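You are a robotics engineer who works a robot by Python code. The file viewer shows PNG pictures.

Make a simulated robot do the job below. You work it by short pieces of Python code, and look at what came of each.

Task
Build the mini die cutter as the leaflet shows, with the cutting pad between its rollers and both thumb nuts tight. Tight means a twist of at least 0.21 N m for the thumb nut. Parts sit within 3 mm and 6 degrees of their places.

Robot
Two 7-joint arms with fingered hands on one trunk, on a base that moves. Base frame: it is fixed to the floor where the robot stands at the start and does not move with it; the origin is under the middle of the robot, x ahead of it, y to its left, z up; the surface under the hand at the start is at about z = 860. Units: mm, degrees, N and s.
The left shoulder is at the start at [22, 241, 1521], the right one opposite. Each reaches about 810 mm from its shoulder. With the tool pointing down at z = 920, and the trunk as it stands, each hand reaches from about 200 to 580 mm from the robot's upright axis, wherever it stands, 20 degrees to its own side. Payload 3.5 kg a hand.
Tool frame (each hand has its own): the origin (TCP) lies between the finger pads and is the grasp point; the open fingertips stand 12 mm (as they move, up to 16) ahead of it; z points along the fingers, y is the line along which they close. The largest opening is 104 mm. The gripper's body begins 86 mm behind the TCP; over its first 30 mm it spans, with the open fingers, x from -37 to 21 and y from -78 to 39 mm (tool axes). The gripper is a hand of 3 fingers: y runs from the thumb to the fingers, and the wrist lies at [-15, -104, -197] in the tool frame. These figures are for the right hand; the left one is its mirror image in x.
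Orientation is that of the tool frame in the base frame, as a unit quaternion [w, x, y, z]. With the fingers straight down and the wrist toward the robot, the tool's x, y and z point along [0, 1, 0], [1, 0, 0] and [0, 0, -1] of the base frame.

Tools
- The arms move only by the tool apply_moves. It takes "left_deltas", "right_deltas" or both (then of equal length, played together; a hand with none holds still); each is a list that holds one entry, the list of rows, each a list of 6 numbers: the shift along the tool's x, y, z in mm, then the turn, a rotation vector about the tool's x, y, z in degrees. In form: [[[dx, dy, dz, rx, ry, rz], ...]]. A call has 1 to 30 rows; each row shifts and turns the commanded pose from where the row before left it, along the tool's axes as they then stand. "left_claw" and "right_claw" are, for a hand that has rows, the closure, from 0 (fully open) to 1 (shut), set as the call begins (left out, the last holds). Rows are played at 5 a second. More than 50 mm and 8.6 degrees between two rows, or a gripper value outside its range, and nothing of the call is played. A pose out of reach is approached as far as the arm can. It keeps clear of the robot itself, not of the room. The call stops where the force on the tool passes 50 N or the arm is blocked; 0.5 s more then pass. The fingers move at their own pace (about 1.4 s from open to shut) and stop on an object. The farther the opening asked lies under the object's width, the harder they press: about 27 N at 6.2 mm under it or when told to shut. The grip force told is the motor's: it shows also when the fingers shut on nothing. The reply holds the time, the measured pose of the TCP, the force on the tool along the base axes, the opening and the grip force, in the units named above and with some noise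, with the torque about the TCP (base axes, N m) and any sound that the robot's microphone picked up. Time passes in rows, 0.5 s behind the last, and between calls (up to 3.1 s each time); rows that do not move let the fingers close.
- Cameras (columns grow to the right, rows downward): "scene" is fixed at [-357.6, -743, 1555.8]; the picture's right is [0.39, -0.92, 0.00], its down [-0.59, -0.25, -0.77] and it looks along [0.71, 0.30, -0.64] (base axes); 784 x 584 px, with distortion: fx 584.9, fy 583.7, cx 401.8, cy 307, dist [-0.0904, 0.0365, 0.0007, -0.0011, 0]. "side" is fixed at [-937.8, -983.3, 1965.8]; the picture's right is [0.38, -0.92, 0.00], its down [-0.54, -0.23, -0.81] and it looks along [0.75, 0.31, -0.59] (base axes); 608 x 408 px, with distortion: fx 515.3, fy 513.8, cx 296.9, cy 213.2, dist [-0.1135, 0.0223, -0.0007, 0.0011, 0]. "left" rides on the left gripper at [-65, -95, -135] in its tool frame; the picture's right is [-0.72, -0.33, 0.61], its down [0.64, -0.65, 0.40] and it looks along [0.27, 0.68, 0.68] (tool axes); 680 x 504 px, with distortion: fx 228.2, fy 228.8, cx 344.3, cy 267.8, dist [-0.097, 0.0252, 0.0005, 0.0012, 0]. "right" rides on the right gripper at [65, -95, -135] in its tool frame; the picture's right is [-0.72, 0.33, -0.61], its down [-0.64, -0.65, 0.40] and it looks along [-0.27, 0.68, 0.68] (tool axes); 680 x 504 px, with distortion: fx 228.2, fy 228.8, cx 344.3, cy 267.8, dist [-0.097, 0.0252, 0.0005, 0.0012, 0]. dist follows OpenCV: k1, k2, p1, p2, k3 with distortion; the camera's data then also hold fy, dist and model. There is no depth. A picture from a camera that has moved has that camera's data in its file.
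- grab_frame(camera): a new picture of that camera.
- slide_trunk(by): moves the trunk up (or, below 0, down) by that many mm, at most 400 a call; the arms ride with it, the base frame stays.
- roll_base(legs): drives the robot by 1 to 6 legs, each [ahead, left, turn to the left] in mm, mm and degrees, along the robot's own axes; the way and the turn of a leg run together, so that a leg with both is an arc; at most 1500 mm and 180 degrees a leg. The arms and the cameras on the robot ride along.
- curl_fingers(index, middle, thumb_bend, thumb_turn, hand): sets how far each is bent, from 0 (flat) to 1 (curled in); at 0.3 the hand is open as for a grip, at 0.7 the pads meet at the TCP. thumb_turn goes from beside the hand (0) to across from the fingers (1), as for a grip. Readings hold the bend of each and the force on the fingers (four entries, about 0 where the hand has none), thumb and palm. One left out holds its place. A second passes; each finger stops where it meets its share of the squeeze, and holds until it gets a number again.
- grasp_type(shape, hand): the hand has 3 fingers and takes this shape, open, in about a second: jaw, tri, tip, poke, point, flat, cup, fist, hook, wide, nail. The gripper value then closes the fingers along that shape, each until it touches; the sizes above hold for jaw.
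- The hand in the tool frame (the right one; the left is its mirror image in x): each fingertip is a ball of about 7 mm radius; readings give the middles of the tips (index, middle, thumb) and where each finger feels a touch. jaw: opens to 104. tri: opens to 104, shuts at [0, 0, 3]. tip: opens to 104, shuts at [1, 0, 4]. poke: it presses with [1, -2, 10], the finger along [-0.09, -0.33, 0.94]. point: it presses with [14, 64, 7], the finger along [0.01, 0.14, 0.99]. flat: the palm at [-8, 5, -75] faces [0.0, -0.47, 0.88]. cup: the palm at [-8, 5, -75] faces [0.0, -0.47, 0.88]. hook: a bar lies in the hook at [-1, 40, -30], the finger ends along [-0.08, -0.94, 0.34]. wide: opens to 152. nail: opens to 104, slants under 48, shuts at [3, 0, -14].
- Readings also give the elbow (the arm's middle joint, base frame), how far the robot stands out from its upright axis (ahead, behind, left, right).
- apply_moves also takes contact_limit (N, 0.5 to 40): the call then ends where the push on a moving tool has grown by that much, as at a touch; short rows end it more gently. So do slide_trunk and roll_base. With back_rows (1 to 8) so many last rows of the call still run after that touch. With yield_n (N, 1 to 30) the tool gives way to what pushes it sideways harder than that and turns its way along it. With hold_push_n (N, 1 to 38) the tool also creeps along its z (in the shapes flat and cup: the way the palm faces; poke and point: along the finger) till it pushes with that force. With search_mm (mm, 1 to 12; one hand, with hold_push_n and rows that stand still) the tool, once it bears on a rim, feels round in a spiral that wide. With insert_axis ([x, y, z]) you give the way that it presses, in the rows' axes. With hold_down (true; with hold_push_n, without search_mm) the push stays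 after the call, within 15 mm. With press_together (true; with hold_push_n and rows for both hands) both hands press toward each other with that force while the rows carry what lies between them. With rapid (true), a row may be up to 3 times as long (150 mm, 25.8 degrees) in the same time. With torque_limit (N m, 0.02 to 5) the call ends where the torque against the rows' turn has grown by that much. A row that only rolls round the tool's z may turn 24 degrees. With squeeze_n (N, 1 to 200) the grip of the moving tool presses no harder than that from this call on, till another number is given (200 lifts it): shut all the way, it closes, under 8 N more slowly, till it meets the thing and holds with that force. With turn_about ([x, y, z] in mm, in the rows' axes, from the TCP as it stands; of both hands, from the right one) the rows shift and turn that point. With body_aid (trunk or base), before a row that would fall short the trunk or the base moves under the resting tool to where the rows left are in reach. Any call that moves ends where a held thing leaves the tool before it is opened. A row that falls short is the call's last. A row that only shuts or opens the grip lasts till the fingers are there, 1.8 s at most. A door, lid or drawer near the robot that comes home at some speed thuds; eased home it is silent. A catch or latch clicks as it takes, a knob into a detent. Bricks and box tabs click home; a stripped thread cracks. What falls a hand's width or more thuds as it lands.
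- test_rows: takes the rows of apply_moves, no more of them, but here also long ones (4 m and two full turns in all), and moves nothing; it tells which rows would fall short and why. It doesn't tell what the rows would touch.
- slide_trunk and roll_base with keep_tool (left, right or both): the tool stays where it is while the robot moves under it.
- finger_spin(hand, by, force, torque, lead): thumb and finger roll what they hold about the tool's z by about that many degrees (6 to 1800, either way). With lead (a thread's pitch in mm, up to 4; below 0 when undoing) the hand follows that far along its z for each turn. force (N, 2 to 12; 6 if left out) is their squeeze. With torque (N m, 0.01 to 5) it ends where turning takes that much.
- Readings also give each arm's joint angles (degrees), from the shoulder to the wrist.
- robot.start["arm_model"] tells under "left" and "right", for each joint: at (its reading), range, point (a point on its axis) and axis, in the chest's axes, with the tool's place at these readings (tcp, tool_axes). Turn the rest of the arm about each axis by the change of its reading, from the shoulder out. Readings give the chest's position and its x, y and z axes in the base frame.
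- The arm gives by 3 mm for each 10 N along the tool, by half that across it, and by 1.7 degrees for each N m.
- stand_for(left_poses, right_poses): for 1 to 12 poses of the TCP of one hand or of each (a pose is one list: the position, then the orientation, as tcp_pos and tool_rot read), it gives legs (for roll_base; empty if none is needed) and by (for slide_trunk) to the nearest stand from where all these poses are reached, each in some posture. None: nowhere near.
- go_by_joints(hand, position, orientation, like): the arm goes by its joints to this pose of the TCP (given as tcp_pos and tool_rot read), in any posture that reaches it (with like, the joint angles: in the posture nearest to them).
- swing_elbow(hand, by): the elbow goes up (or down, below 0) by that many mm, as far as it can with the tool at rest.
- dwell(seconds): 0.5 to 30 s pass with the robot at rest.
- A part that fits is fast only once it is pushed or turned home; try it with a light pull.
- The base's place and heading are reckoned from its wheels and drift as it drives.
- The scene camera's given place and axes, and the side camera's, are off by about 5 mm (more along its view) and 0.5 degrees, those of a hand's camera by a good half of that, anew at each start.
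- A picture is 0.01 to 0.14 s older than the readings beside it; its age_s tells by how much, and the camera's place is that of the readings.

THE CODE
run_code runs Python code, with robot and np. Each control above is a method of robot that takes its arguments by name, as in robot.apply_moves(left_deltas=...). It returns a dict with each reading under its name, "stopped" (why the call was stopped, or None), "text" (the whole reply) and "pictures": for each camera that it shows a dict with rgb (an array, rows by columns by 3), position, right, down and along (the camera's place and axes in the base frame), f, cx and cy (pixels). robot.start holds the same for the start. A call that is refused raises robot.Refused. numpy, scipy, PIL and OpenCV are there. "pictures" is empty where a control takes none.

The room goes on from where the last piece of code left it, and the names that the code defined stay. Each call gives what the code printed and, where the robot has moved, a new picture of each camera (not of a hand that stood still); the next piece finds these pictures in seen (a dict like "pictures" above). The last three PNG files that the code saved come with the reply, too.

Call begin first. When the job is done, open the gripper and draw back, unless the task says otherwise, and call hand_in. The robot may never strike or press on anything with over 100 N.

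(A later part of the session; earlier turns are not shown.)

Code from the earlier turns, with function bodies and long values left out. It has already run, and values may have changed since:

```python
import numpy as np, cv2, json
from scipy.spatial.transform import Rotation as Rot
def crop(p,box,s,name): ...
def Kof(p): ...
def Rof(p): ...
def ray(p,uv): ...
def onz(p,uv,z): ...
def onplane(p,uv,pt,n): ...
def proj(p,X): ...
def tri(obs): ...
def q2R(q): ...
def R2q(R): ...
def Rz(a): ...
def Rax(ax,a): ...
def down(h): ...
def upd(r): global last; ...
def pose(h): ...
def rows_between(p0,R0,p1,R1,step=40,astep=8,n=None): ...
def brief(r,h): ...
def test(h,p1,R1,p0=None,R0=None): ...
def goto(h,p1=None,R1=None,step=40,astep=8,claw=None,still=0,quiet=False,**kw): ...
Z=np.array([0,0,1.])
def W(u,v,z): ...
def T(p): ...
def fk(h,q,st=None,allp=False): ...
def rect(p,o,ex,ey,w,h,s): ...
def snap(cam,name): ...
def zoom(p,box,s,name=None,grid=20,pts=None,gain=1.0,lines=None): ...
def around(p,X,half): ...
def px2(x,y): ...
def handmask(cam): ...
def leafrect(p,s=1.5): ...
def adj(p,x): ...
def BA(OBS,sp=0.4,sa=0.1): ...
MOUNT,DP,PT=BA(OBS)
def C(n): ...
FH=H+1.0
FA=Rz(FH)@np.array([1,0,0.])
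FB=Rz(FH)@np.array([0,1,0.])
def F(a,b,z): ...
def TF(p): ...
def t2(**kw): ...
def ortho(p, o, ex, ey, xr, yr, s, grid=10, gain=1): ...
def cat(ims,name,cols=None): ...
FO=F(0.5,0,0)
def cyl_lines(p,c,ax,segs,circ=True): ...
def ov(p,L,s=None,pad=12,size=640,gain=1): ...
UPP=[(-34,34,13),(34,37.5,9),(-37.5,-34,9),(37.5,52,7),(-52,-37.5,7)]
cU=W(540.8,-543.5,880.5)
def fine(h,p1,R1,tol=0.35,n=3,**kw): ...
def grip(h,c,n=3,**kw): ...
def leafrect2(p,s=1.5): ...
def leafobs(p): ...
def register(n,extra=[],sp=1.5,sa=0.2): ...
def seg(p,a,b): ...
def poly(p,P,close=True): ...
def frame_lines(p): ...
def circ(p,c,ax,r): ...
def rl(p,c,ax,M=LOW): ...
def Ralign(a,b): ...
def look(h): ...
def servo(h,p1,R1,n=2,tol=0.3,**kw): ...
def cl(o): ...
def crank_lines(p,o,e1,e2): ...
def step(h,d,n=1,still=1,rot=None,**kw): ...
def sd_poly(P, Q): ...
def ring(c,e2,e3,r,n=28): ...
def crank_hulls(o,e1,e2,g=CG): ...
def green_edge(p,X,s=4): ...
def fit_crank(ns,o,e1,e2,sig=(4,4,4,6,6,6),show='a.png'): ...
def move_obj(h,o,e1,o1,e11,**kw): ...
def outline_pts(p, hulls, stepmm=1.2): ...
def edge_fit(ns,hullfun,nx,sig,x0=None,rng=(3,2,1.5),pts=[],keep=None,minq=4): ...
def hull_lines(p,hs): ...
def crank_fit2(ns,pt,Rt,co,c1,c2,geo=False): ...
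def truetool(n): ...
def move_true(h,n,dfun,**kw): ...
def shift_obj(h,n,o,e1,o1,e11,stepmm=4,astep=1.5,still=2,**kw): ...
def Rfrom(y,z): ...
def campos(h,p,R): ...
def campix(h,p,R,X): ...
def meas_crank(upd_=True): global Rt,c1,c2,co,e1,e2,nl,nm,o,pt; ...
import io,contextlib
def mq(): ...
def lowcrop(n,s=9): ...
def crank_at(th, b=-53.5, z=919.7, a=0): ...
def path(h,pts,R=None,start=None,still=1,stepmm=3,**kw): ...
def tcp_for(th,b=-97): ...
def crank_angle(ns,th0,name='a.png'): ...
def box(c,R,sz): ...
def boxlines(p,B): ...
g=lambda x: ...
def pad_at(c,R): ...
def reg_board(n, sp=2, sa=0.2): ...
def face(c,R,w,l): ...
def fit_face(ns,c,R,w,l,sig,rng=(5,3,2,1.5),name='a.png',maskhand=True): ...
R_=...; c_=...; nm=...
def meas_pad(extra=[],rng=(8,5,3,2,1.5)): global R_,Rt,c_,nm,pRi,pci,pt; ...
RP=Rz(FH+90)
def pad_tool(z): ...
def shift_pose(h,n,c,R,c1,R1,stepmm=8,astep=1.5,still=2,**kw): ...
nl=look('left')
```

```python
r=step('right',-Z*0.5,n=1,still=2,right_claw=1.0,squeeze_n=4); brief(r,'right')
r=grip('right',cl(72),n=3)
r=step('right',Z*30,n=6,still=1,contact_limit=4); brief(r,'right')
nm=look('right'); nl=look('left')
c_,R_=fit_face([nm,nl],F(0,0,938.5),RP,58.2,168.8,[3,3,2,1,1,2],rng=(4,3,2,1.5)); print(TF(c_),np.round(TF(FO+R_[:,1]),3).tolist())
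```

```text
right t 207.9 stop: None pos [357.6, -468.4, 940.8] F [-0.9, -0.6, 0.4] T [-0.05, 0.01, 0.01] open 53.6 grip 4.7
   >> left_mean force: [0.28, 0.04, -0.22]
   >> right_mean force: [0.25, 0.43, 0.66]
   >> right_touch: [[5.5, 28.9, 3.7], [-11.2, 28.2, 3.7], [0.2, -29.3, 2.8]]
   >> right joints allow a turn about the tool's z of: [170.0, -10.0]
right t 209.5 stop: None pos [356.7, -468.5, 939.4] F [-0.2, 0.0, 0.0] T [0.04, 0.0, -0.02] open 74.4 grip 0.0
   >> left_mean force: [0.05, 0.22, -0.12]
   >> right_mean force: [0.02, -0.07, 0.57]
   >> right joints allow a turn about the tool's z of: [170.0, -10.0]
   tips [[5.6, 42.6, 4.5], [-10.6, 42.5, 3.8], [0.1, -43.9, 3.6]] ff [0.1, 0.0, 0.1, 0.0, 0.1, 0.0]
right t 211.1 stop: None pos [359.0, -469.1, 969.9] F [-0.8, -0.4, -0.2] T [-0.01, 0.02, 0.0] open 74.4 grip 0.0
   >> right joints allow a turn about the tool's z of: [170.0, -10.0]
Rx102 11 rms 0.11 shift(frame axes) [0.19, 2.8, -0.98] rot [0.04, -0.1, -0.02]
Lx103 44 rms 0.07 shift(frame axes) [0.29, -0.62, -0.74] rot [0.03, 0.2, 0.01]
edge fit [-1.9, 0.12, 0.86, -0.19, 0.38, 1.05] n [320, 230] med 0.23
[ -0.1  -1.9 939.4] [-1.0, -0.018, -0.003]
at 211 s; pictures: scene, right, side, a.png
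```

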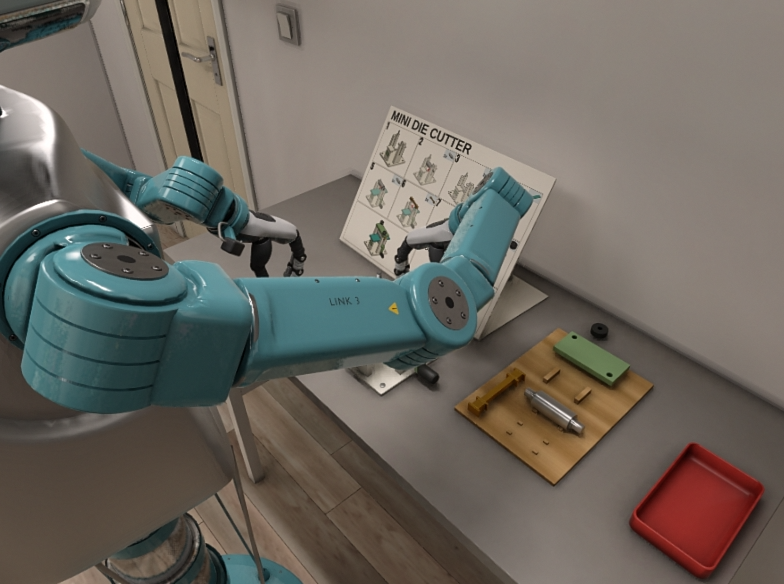

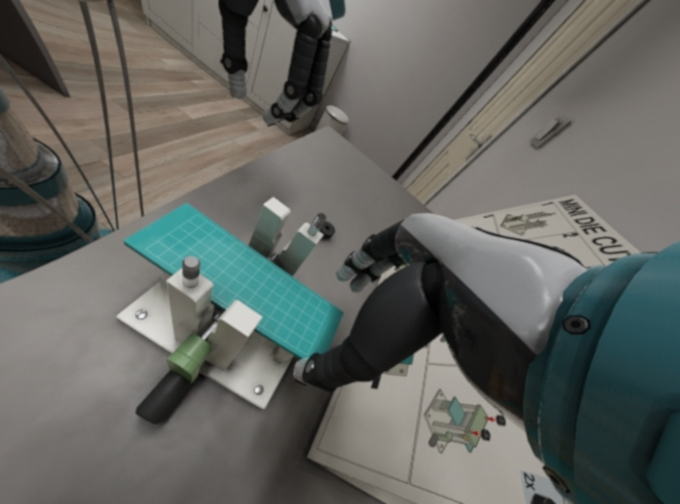

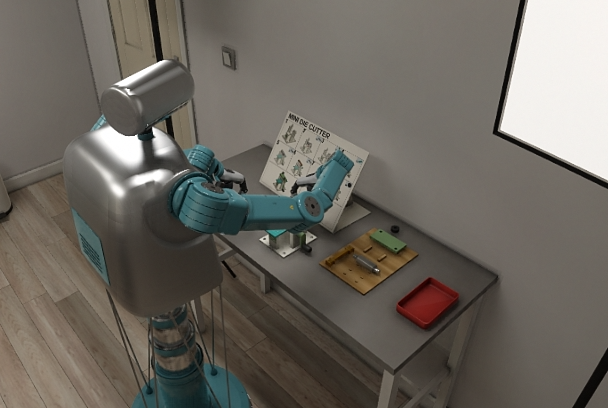

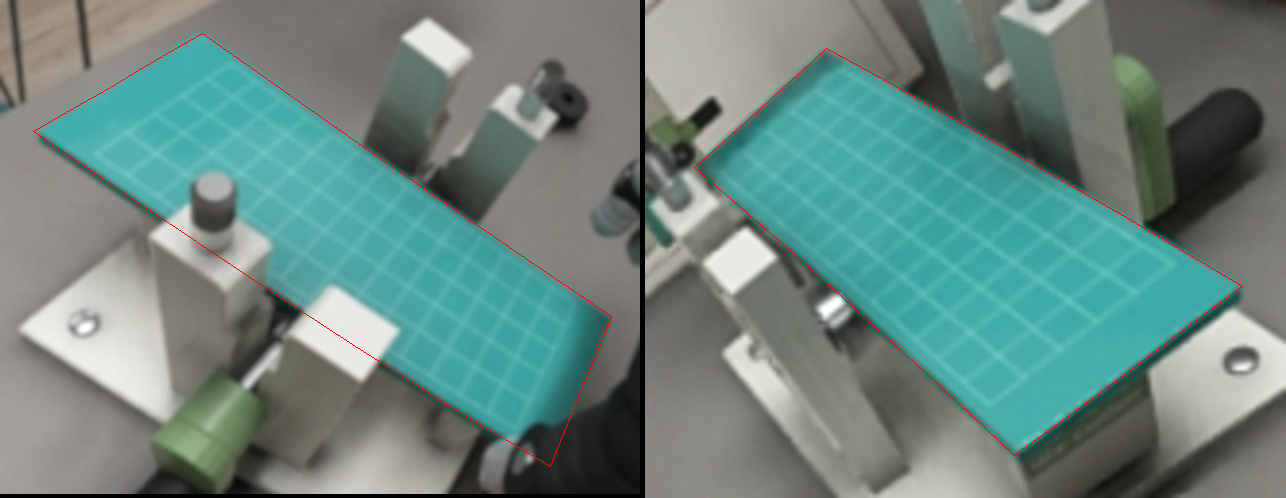

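```python
p,R=pose('right')
r=goto('right',p+Z*70-FB*20,down(FH+85),step=20)
r=goto('right',F(50,-90,1040),down(FH),step=20,astep=7)
r=goto('right',F(40,-62,1030),down(FH),step=20,still=2)
nm=look('right'); nl=look('left')
c_,R_=fit_face([nm,nl],F(0,-1.5,939),RP,58.2,168.8,[3,3,2,1,1,2],rng=(4,3,2,1.5)); print(TF(c_),np.round(TF(FO+R_[:,1]),3).tolist())
cat([ov(C(n),frame_lines(C(n))+poly(C(n),face(c_,R_,58.2,168.8))) for n in (nm,nl)],'a.png')
```

```text
right t 212.4 stop: None pos [350.0, -487.6, 1038.8] F [-0.7, 0.9, 0.1] T [-0.02, -0.01, -0.01] open 74.4 grip 0.2
   >> right joints allow a turn about the tool's z of: [120.0, -50.0]
   err [-0.9 -0.2 -1.1] ang [ 0.1  0.1 -0.2]
right t 215.3 stop: None pos [304.3, -541.5, 1041.1] F [1.2, -0.7, 0.4] T [0.02, -0.01, 0.01] open 74.4 grip 0.1
   >> right joints allow a turn about the tool's z of: [30.0, -160.0]
   err [-0.8  1.3  1.1] ang [0.1 0.1 0.1]
right t 216.1 stop: None pos [307.3, -514.0, 1029.0] F [0.7, 0.9, -0.7] T [-0.05, -0.01, 0.0] open 74.4 grip 0.1
   >> left_mean force: [0.2, 0.36, 0.19]
   >> right_mean force: [0.4, -0.29, 0.1]
   >> right joints allow a turn about the tool's z of: [30.0, -170.0]
   err [-0.1 -0.8 -1. ] ang [-0.1  0.1  0.1]
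Rx104 44 rms 0.1 shift(frame axes) [1.61, -0.52, -0.22] rot [0.11, -0.03, 0.05]
Lx105 58 rms 0.05 shift(frame axes) [0.34, -0.76, -0.82] rot [0.01, 0.19, -0.01]
edge fit [-0.85, 0.17, 0.1, -0.24, -0.79, 1.18] n [378, 232] med 0.26
[ -0.2  -2.4 939.1] [-1.0, -0.021, -0.004]
at 216 s; pictures: scene, right, side, a.png
```

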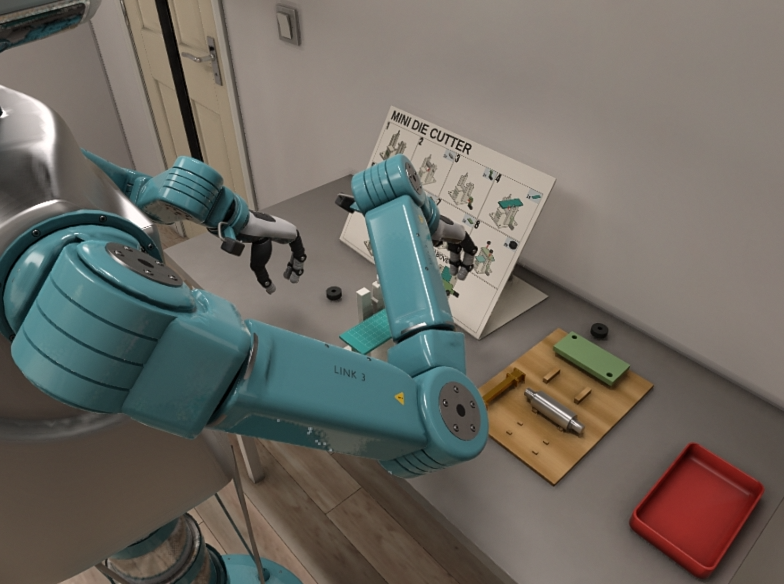

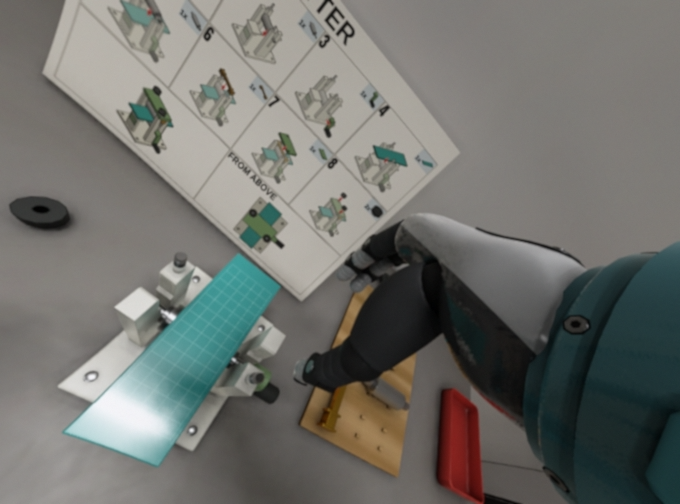

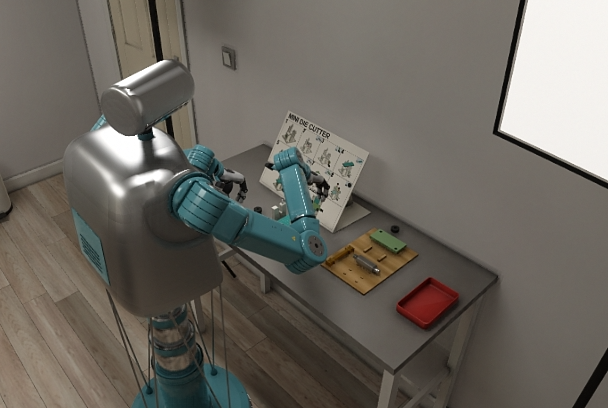

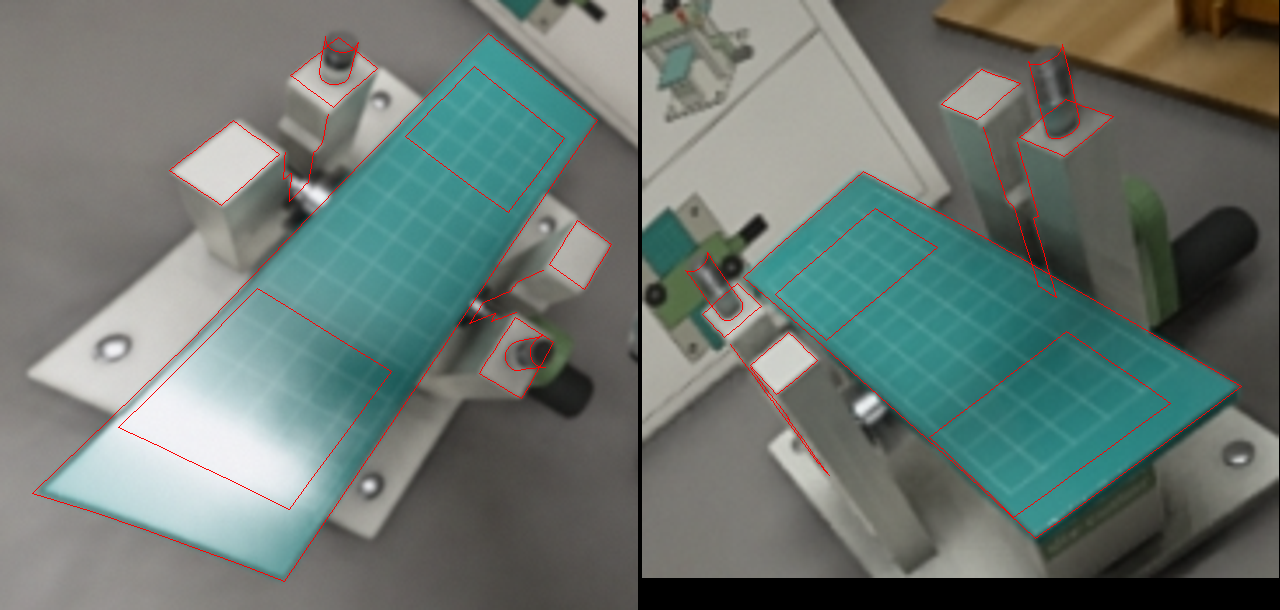

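```python
r=goto('right',F(0,-1,1025),down(FH),step=20,claw=cl(14),still=2,squeeze_n=22)
r=goto('right',F(0,-1,962),down(FH),step=12,still=1,contact_limit=4)
r=step('right',-Z*16,n=12,still=1,contact_limit=3); brief(r,'right'); print(r['right_fingertips'],r['right_finger forces'])
def meas_padlie(sig=[2,2,.3,.2,.2,1.5]):
    global nm,nl,c_,R_
    b=io.StringIO()
    with contextlib.redirect_stdout(b):
        nm=look('right'); nl=look('left')
        yaw=np.degrees(np.arctan2(R_[1,0],R_[0,0])); c0=c_.copy(); c0[2]=939.1
        c_,R_=fit_face([nm,nl],c0,Rz(yaw),58.2,168.8,sig,rng=(4,3,2,1.5))
    print('pad',np.round(TF(c_),2).tolist(),'yaw',round(np.degrees(np.arctan2(R_[1,0],R_[0,0]))-FH-90,2),'tool',TF(truetool(nm)[0]))
meas_padlie()
```

```text
right t 217.8 stop: None pos [297.5, -441.6, 1026.4] F [1.2, 0.6, -0.1] T [-0.04, -0.05, 0.02] open 15.0 grip 0.1
   >> left_mean force: [-0.23, 0.41, 0.1]
   >> right_mean force: [0.09, 0.06, -0.13]
   >> right joints allow a turn about the tool's z of: [20.0, -220.0]
   err [ 1.8 -0.4  1.4] ang [0.1 0.1 0.1]
right t 220.8 stop: None pos [295.0, -441.3, 961.2] F [-0.1, 0.1, -0.1] T [-0.01, 0.01, 0.02] open 13.5 grip 0.1
   >> right joints allow a turn about the tool's z of: [40.0, -220.0]
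   err [-0.7 -0.1 -0.8] ang [-0.1  0.1  0.1]
right t 223.2 stop: stopped in row 9 (right hand): the force on the tool changed by as much as was asked; the commanded pose now lies on the row's line, as far along as the tool got pos [294.9, -441.7, 953.8] F [0.3, 0.0, -0.1] T [-0.02, 0.01, 0.01] open 13.5 grip 0.0
   >> right_touch: [-, -, [4.2, -18.0, 11.7]]
   >> right joints allow a turn about the tool's z of: [40.0, -210.0]
   >> stopped in row 9 (right hand): the force on the tool changed by as much as was asked; the commanded pose now lies on the row's line, as far along as the tool got
[[7.0, 14.0, 4.0], [-10.7, 14.3, 3.7], [0.4, -14.3, 3.2]] [0.1, 0.1, 0.0, 0.0, 0.5, 0.0]
pad [0.11, -3.05, 937.24] yaw 1.59 tool [  0.3  -2.2 952.6]
at 223 s; pictures: scene, right, side, a.png
```

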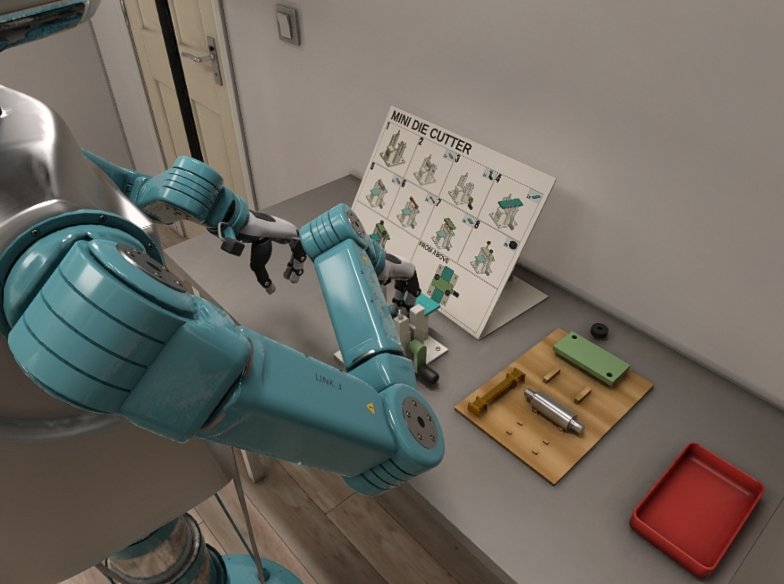

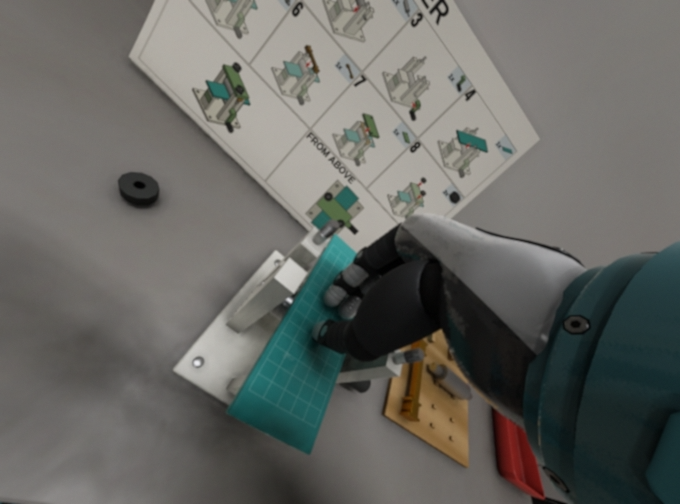

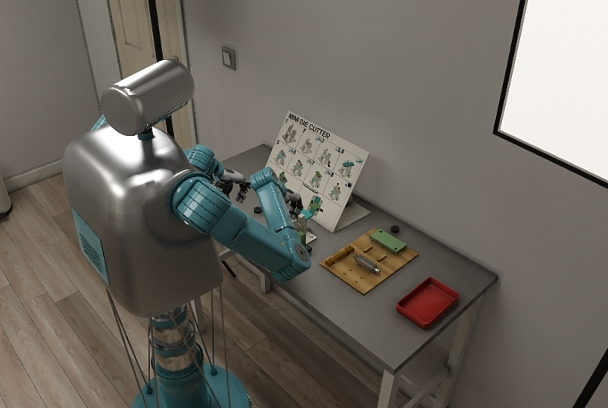

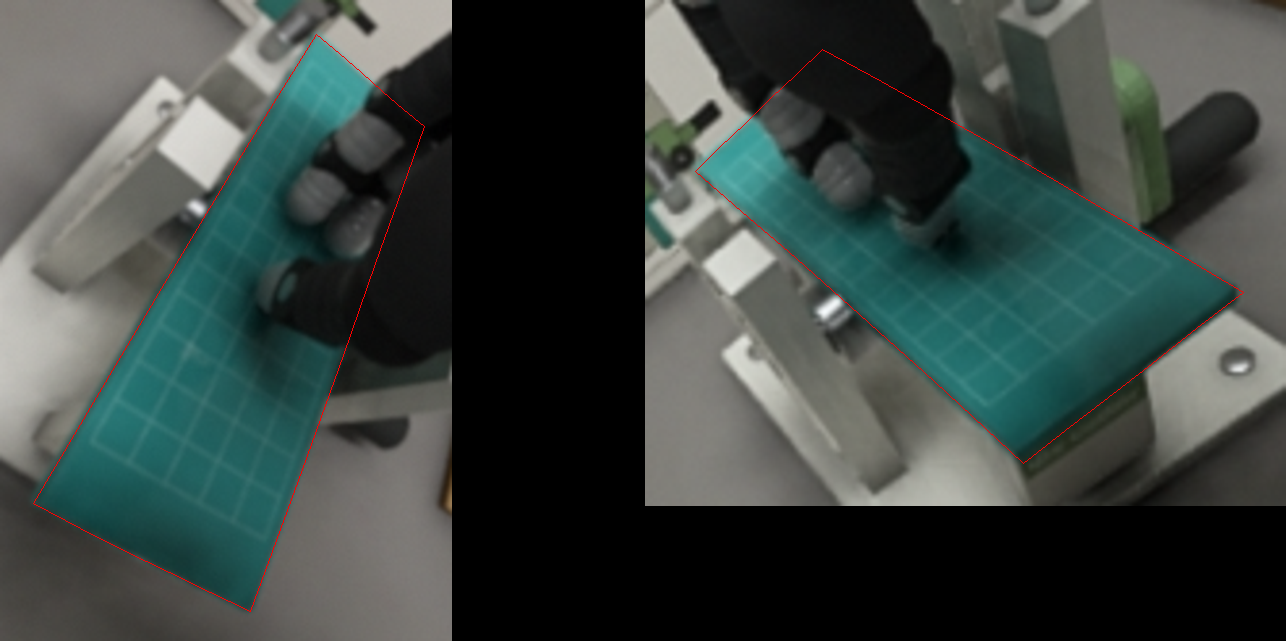

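```python
def meas_padlie(ns=None):
    global nm,nl,c_,R_
    b=io.StringIO()
    with contextlib.redirect_stdout(b):
        nm=look('right'); nl=look('left')
        yaw=np.degrees(np.arctan2(R_[1,0],R_[0,0])); c0=c_.copy(); c0[2]=939.0
        out=[]
        for ns in ([nm],[nl],[nm,nl]):
            c,R=fit_face(ns,c0,Rz(yaw),58.2,168.8,[2,2,.02,.02,.02,1.5],rng=(4,3,2,1.5)); out.append((np.round(TF(c)[:2],2).tolist(),round(float(np.degrees(np.arctan2(R[1,0],R[0,0]))-FH-90),2)))
    c_,R_=c,R
    print('pad R/L/both',out,'tool',TF(truetool(nm)[0]))
meas_padlie()
r=step('right',-Z*2.2,n=3,still=2); brief(r,'right'); print(r['right_finger forces'])
meas_padlie()
r=step('right',FB*3,n=4,still=2,rot=[0,0,-1.0]); brief(r,'right')
meas_padlie()
```

```text
pad R/L/both [([-0.03, -2.33], 1.3), ([0.04, -2.38], 1.17), ([-0.01, -2.36], 1.28)] tool [  0.3  -2.2 952.6]
right t 224.7 stop: None pos [295.7, -440.7, 951.2] F [0.8, -0.2, 4.8] T [0.0, 0.0, 0.0] open 12.4 grip 0.0
   >> left_mean force: [-0.08, 0.08, -0.17]
   >> right_mean force: [0.03, -0.03, 3.75]
   >> right_touch: [[9.6, 13.2, 11.7], [-6.8, 10.2, 11.6], [4.1, -14.6, 11.7]]
   >> right joints allow a turn about the tool's z of: [40.0, -210.0]
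[1.7, 0.5, 0.0, 0.0, 2.8, 0.0]
pad R/L/both [([-0.16, -2.27], 1.34), ([-0.03, -2.08], 1.06), ([-0.15, -2.21], 1.29)] tool [  0.4  -1.5 952.1]
right t 226.3 stop: None pos [296.9, -437.5, 952.9] F [-1.8, -1.0, 4.8] T [0.03, 0.11, 0.02] open 13.4 grip 0.0
   >> left_mean force: [-0.07, 0.09, -0.17]
   >> right_mean force: [-0.98, -1.45, 5.23]
   >> right_touch: [-, -, [2.3, -20.9, 12.6]]
   >> right joints allow a turn about the tool's z of: [40.0, -210.0]
pad R/L/both [([-0.23, -1.91], 1.04), ([-2.7, -1.41], 1.04), ([-0.21, -1.73], 1.07)] tool [  0.8   0.7 953.2]
at 226 s; pictures: scene, side, a.png
```

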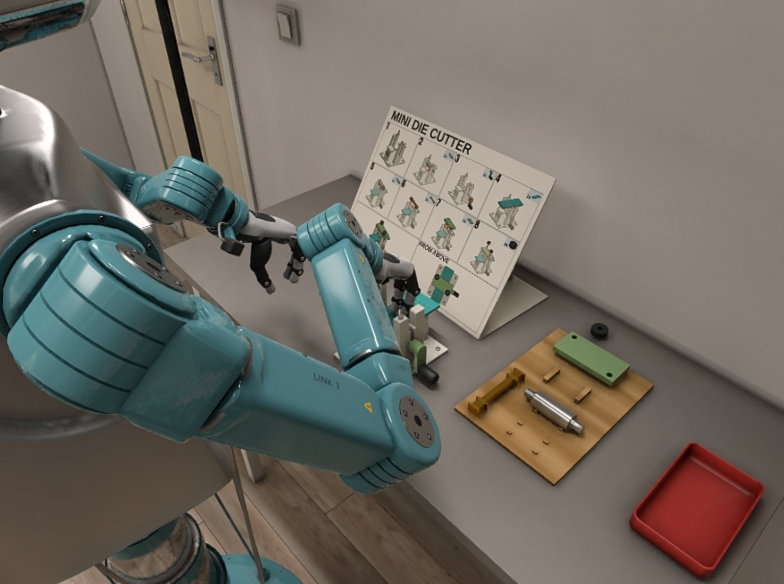

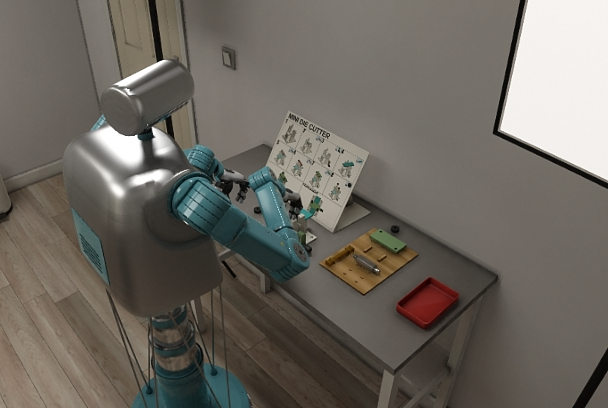

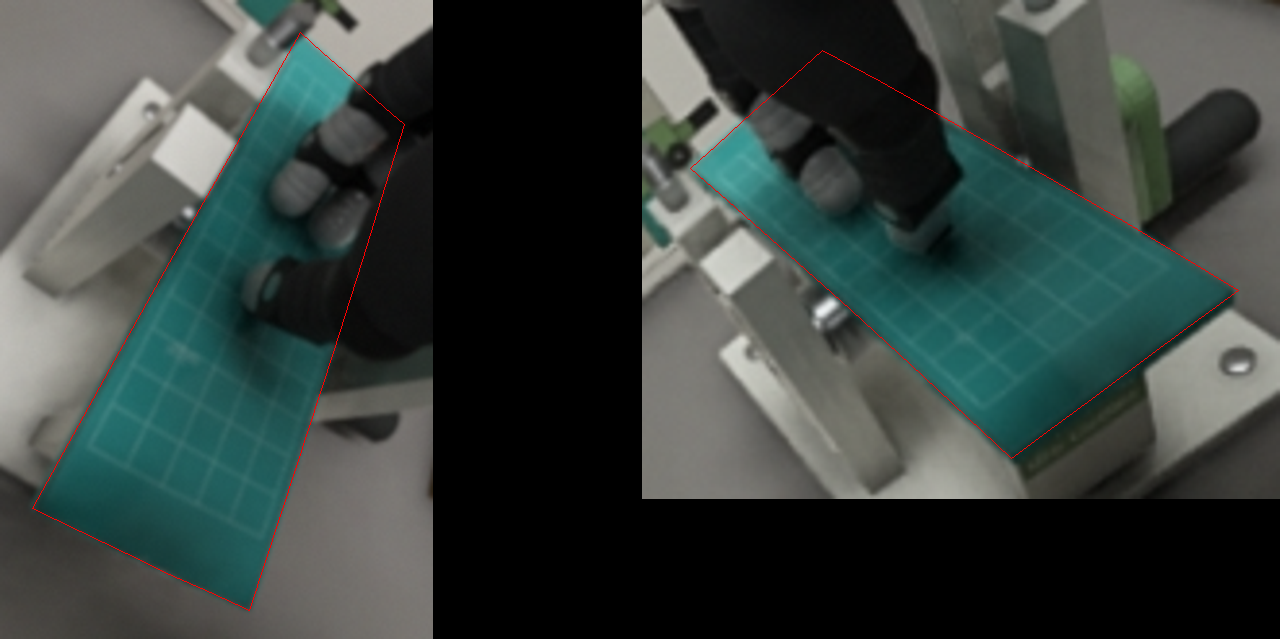

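```python
for i in range(5):
    r=step('right',FB*1.2,n=2,still=1); print(r['right_ft_force'],r['right_finger forces'])
    meas_padlie()
    if TF(c_)[1]>-0.45: break
```

```text
[-1.3, -0.3, 4.6] [0.6, 1.4, 0.1, 0.1, 2.7, 0.1]
pad R/L/both [([0.95, -0.05], 0.59), ([-0.52, 0.49], 1.14), ([0.96, 0.32], 0.83)] tool [  0.9   1.8 952.5]
at 227 s; pictures: scene, side, a.png
```

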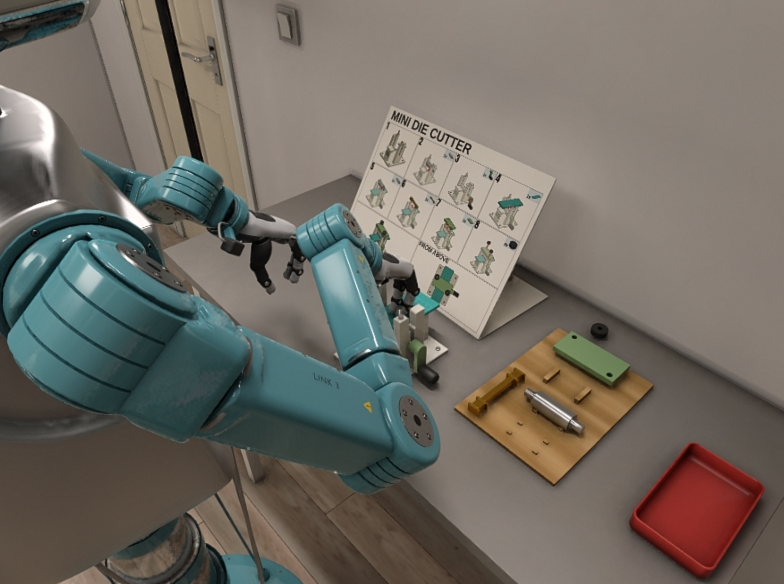

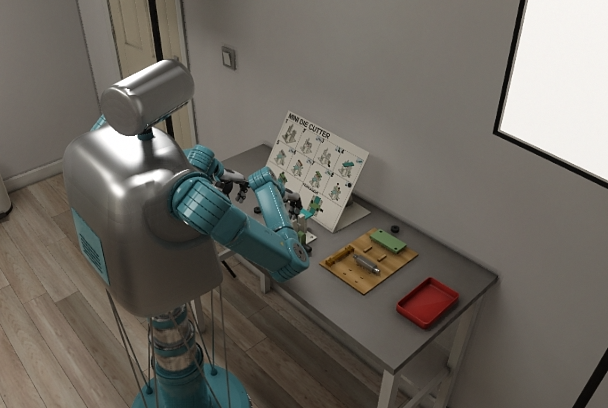

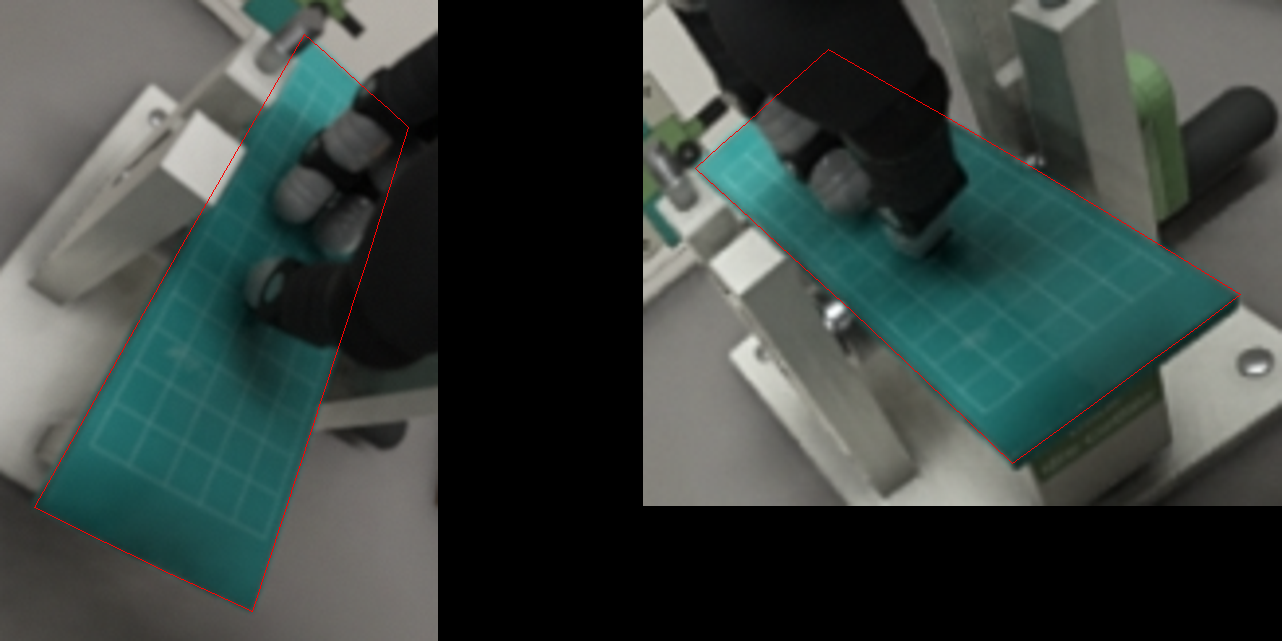

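```python
r=step('right',Z*6-FB*0.8,n=4,still=0)
r=goto('right',F(0,0,1035),down(FH),step=15)
r=goto('right',F(40,-62,1030),down(FH),step=20,still=2)
meas_padlie(); PADFIN=(c_.copy(),R_.copy())
r=goto('right',cU+Z*130,down(FH),step=30,claw=cl(40))
r=goto('right',cU+Z*35,down(FH),step=20,still=2)
nm=look('right'); print(r['right_fingertips'])
ov(C(nm),cyl_lines(C(nm),cU,FB,UPP),size=800,pad=20).save('b.png')
```

```text
right t 230.0 stop: None pos [296.4, -440.0, 1034.9] F [0.0, 0.6, 0.3] T [-0.02, -0.02, 0.0] open 15.7 grip 0.1
   >> right joints allow a turn about the tool's z of: [10.0, -220.0]
   err [ 0.3  0.3 -0.1] ang [0.  0.  0.3]
right t 231.5 stop: None pos [305.8, -514.4, 1031.1] F [0.1, 0.0, 0.6] T [-0.03, -0.02, 0.02] open 15.7 grip 0.0
   >> left_mean force: [0.03, -0.1, 0.14]
   >> right_mean force: [-0.04, -0.12, -0.33]
   >> right joints allow a turn about the tool's z of: [30.0, -170.0]
   err [-1.6 -1.2  1.1] ang [-0.2 -0.1 -0.1]
pad R/L/both [([1.09, 0.43], 0.67), ([1.21, 0.51], 1.02), ([1.46, 0.43], 0.77)] tool [  40.1  -63.4 1030.9]
right t 233.6 stop: None pos [261.7, -719.5, 1009.0] F [0.3, 0.8, 0.3] T [-0.01, 0.02, 0.04] open 39.7 grip 0.0
   >> right joints allow a turn about the tool's z of: [70.0, -110.0]
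   err [ 1.3  1.6 -1.5] ang [ 0.2  0.1 -0.1]
right t 235.2 stop: None pos [259.8, -722.7, 915.3] F [0.4, -0.3, 0.3] T [-0.01, -0.02, -0.02] open 39.7 grip 0.0
   >> left_mean force: [-0.05, -0.12, 0.03]
   >> right_mean force: [0.24, -0.45, -0.66]
   >> right joints allow a turn about the tool's z of: [120.0, -90.0]
   err [-0.6 -1.6 -0.2] ang [-0.1 -0.1 -0.1]
Rx118 no leaflet
[[5.5, 27.2, 4.2], [-11.2, 26.8, 4.0], [0.5, -28.5, 3.3]]
at 235 s; pictures: scene, right, side, a.png, b.png
```

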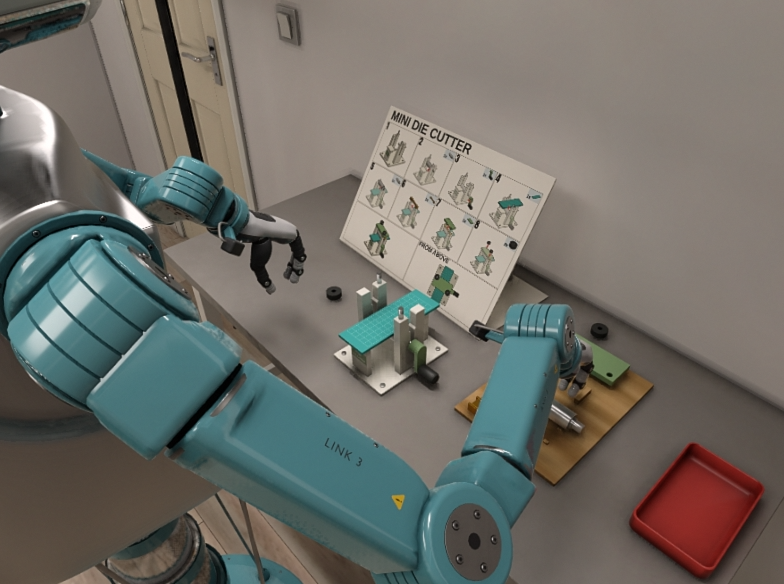

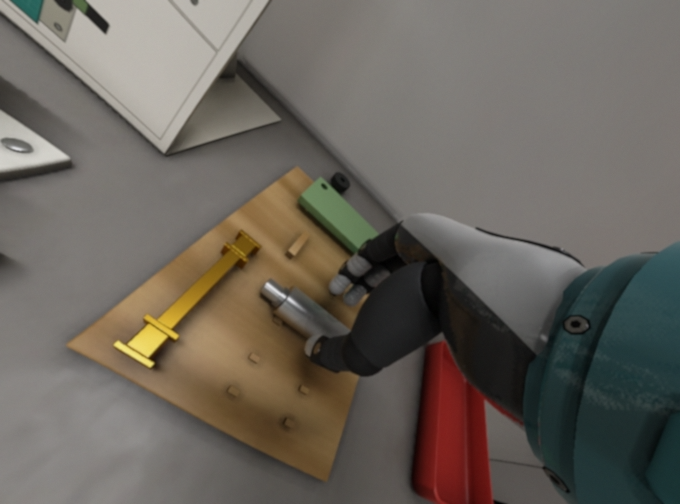

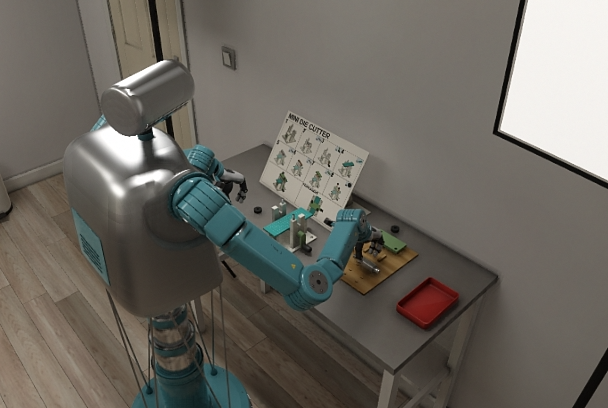

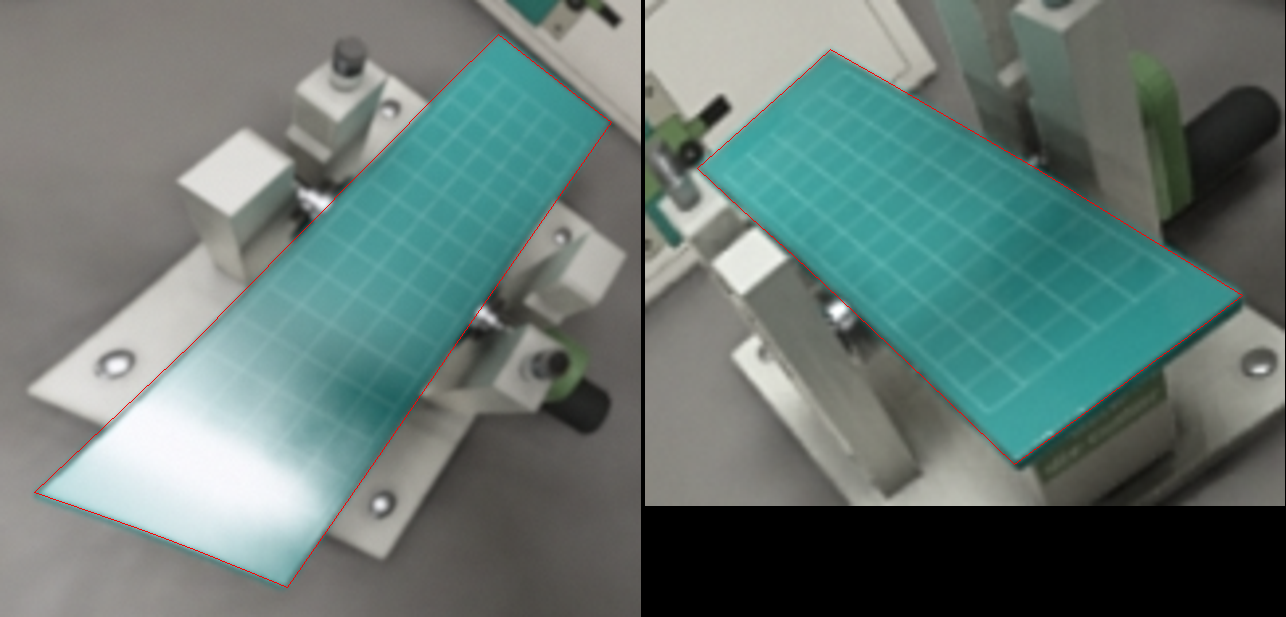

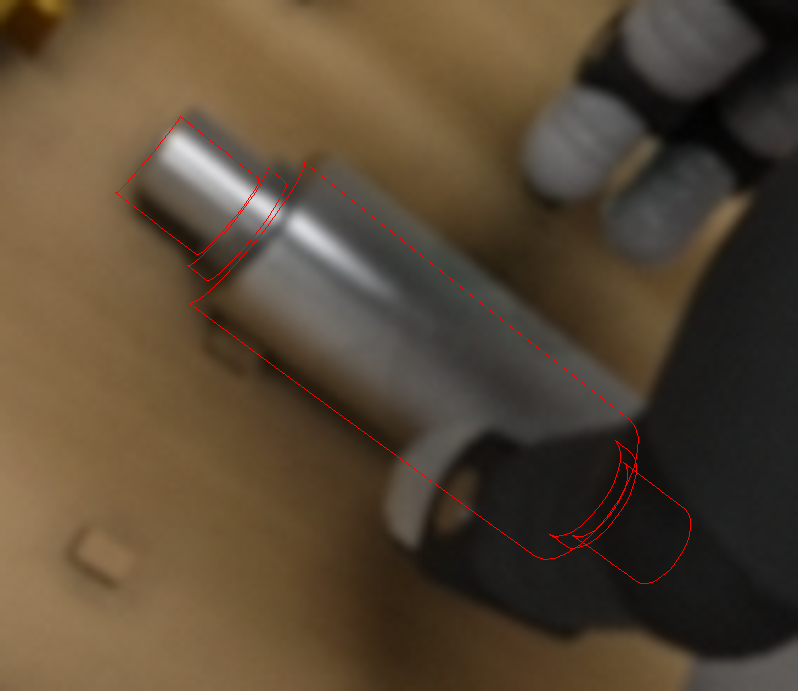

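```python
BRD=np.array([PT[k] for k in('bFL','bFR','bBR','bBL')]); bc=BRD.mean(0); bc[2]=866.3
un=lambda x:(bc+x[:3],Rz(FH+x[3]))
x=edge_fit(['R1','R2','R3','R4','R5','L2','L3','Rx83','Rx77'],lambda x:[face(*un(x),267.5+x[4],188.5+x[5])],6,[1,1,1,.5,1,1],rng=(2,1.5))
BRD=face(*un(x),267.5+x[4],188.5+x[5]); print([T(b) for b in BRD])
def reg_board(n):
    DP.pop(n,None); p=C(n); c=p['position']
    mv=lambda x:(BRD-c)@Rot.from_rotvec(np.radians(x[3:])).as_matrix().T+c+x[:3]
    x=edge_fit([n],lambda x:[mv(x)],6,[1.5,1.5,1.5,.08,.08,.08],rng=(4,3,2,1.5))
    M=Rot.from_rotvec(np.radians(x[3:])).as_matrix(); Rc_=Rof(p).T
    DP[n]=np.r_[Rc_.T@(-M.T@x[:3]),np.degrees(Rot.from_matrix(Rc_.T@M.T@Rc_).as_rotvec())]
def roller_hulls(c,ax,M):
    e2=np.cross(Z,ax);e2/=np.linalg.norm(e2);e3=np.cross(ax,e2)
    return [np.vstack([ring(c+ax*s,e2,e3,r) for s in(s0,s1)]) for s0,s1,r in M]
UPP=[(-34,34,13.8),(34,37.5,9.5),(-37.5,-34,9.5),(37.5,52,7),(-52,-37.5,7)]
reg_board(nm)
cat([ov(C(nm),poly(C(nm),BRD)),ov(C(nm),cyl_lines(C(nm),cU,FB,UPP),pad=20)],'b.png')
print(TF(truetool(nm)[0]),TF(cU))
```

```text
edge fit [0.9, -0.43, 0.08, -0.05, 2.69, 1.16] n [402, 1030, 311, 165, 251, 576, 372, 256, 153] med 0.27
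[array([ 447.6, -620.3,  866.4]), array([ 444.5, -430.7,  866.4]), array([ 714.6, -426.2,  866.4]), array([ 717.8, -615.9,  866.4])]
edge fit [0.83, 1.8, -0.64, -0.63, -0.09, 0.14] n [469] med 0.0
[  80.4 -272.2  915.8] [  81.7 -271.1  880.5]
at 235 s; pictures: b.png
```

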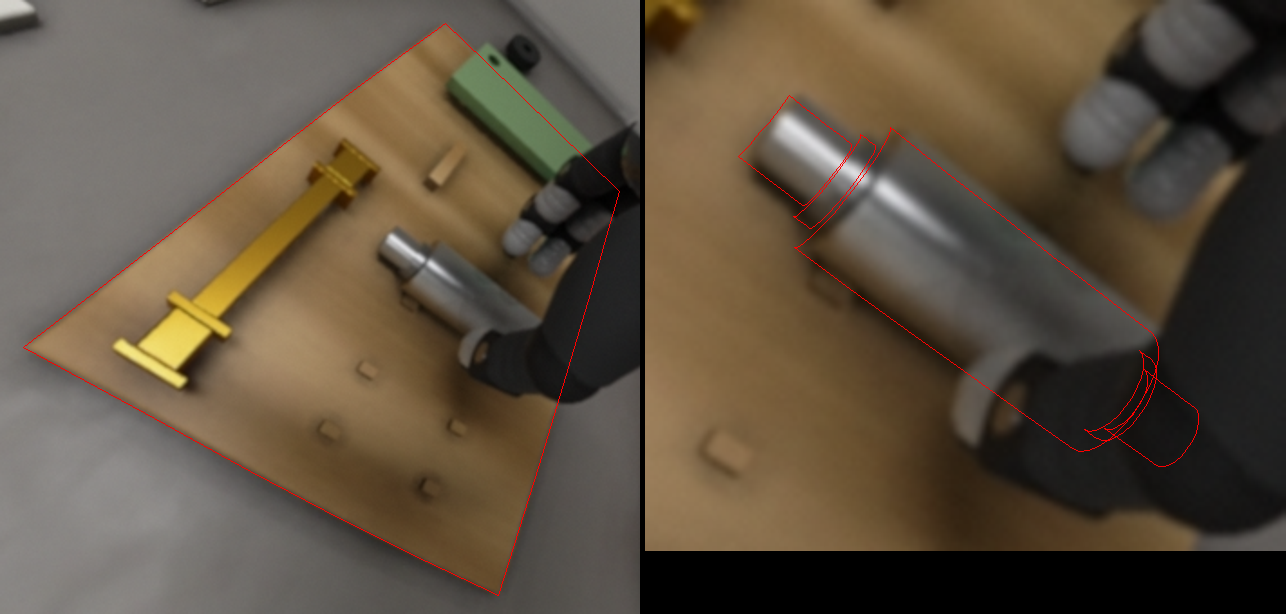

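```python
cU2=cU+FA*0.7; tg=cU2+Z*2.5+FB*1.0
pt,Rt=truetool(nm)
r=step('right',tg+Z*6-pt,n=5,still=1,contact_limit=4); brief(r,'right')
nm=look('right'); reg_board(nm); pt,Rt=truetool(nm); print(TF(pt)-TF(tg))
r=step('right',tg-pt,n=3,still=1,contact_limit=4); brief(r,'right')
nm=look('right'); reg_board(nm); pt,Rt=truetool(nm); print(TF(pt)-TF(tg))
if not r['stopped'] and abs(pt[2]-tg[2])<1.2:
    r=grip('right',1.0,n=3,squeeze_n=20)
    nm=look('right'); reg_board(nm); pt,Rt=truetool(nm); cin=Rt.T@(cU2-pt); axh=Rt.T@FB; print(cin)
    r=step('right',Z*30,n=6,still=1); brief(r,'right'); print(r['right_fingertips'])
    nm=look('right'); pt,Rt=truetool(nm)
    ov(C(nm),cyl_lines(C(nm),pt+Rt@cin,Rt@axh,UPP),pad=20).save('b.png')
```

```text
right t 236.8 stop: None pos [263.0, -719.6, 889.9] F [-0.2, -0.2, 0.4] T [0.0, 0.01, 0.01] open 39.7 grip 0.2
   >> right joints allow a turn about the tool's z of: [120.0, -80.0]
Rx119 no leaflet
edge fit [1.49, 0.62, -0.47, -0.54, -0.03, 0.15] n [536] med 0.01
[-0.2  0.7  6. ]
right t 237.9 stop: None pos [263.3, -720.9, 883.5] F [-0.4, -0.3, 0.5] T [0.03, 0.01, 0.0] open 39.7 grip 0.1
   >> right joints allow a turn about the tool's z of: [120.0, -80.0]
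Rx120 no leaflet
edge fit [0.99, 0.37, -1.15, -0.62, -0.11, 0.08] n [546] med 0.01
[ 0.  -0.1 -0.2]
right t 239.6 stop: None pos [263.7, -720.9, 883.0] F [2.7, -0.9, -0.4] T [-0.02, -0.01, 0.01] open 22.4 grip 20.5
   >> left_mean force: [0.03, 0.08, -0.02]
   >> right_mean force: [0.87, -0.28, 0.13]
   >> right_touch: [[5.7, 13.6, 3.5], [-12.6, 14.0, 3.0], [-0.4, -14.1, 2.1]]
   >> right joints allow a turn about the tool's z of: [120.0, -80.0]
   tips [[5.3, 18.0, 3.9], [-12.0, 19.8, 3.7], [0.0, -18.6, 2.0]] ff [12.5, 7.0, 0.0, 0.1, 17.2, 0.0]
Rx121 no leaflet
edge fit [0.94, 0.09, -0.97, -0.54, -0.11, 0.08] n [562] med 0.01
[-1.2 -0.5  1.8]
right t 241.0 stop: None pos [261.6, -721.0, 913.2] F [0.8, 0.2, -3.9] T [0.02, 0.02, -0.01] open 21.8 grip 19.9
   >> right_touch: [[4.4, 14.5, 3.3], [-11.4, 12.8, 3.5], [0.0, -14.0, 2.2]]
   >> right joints allow a turn about the tool's z of: [120.0, -90.0]
[[5.3, 18.0, 3.9], [-12.0, 17.9, 4.4], [0.2, -19.0, 1.7]]
Rx122 no leaflet
at 241 s; pictures: scene, right, side, b.png
```

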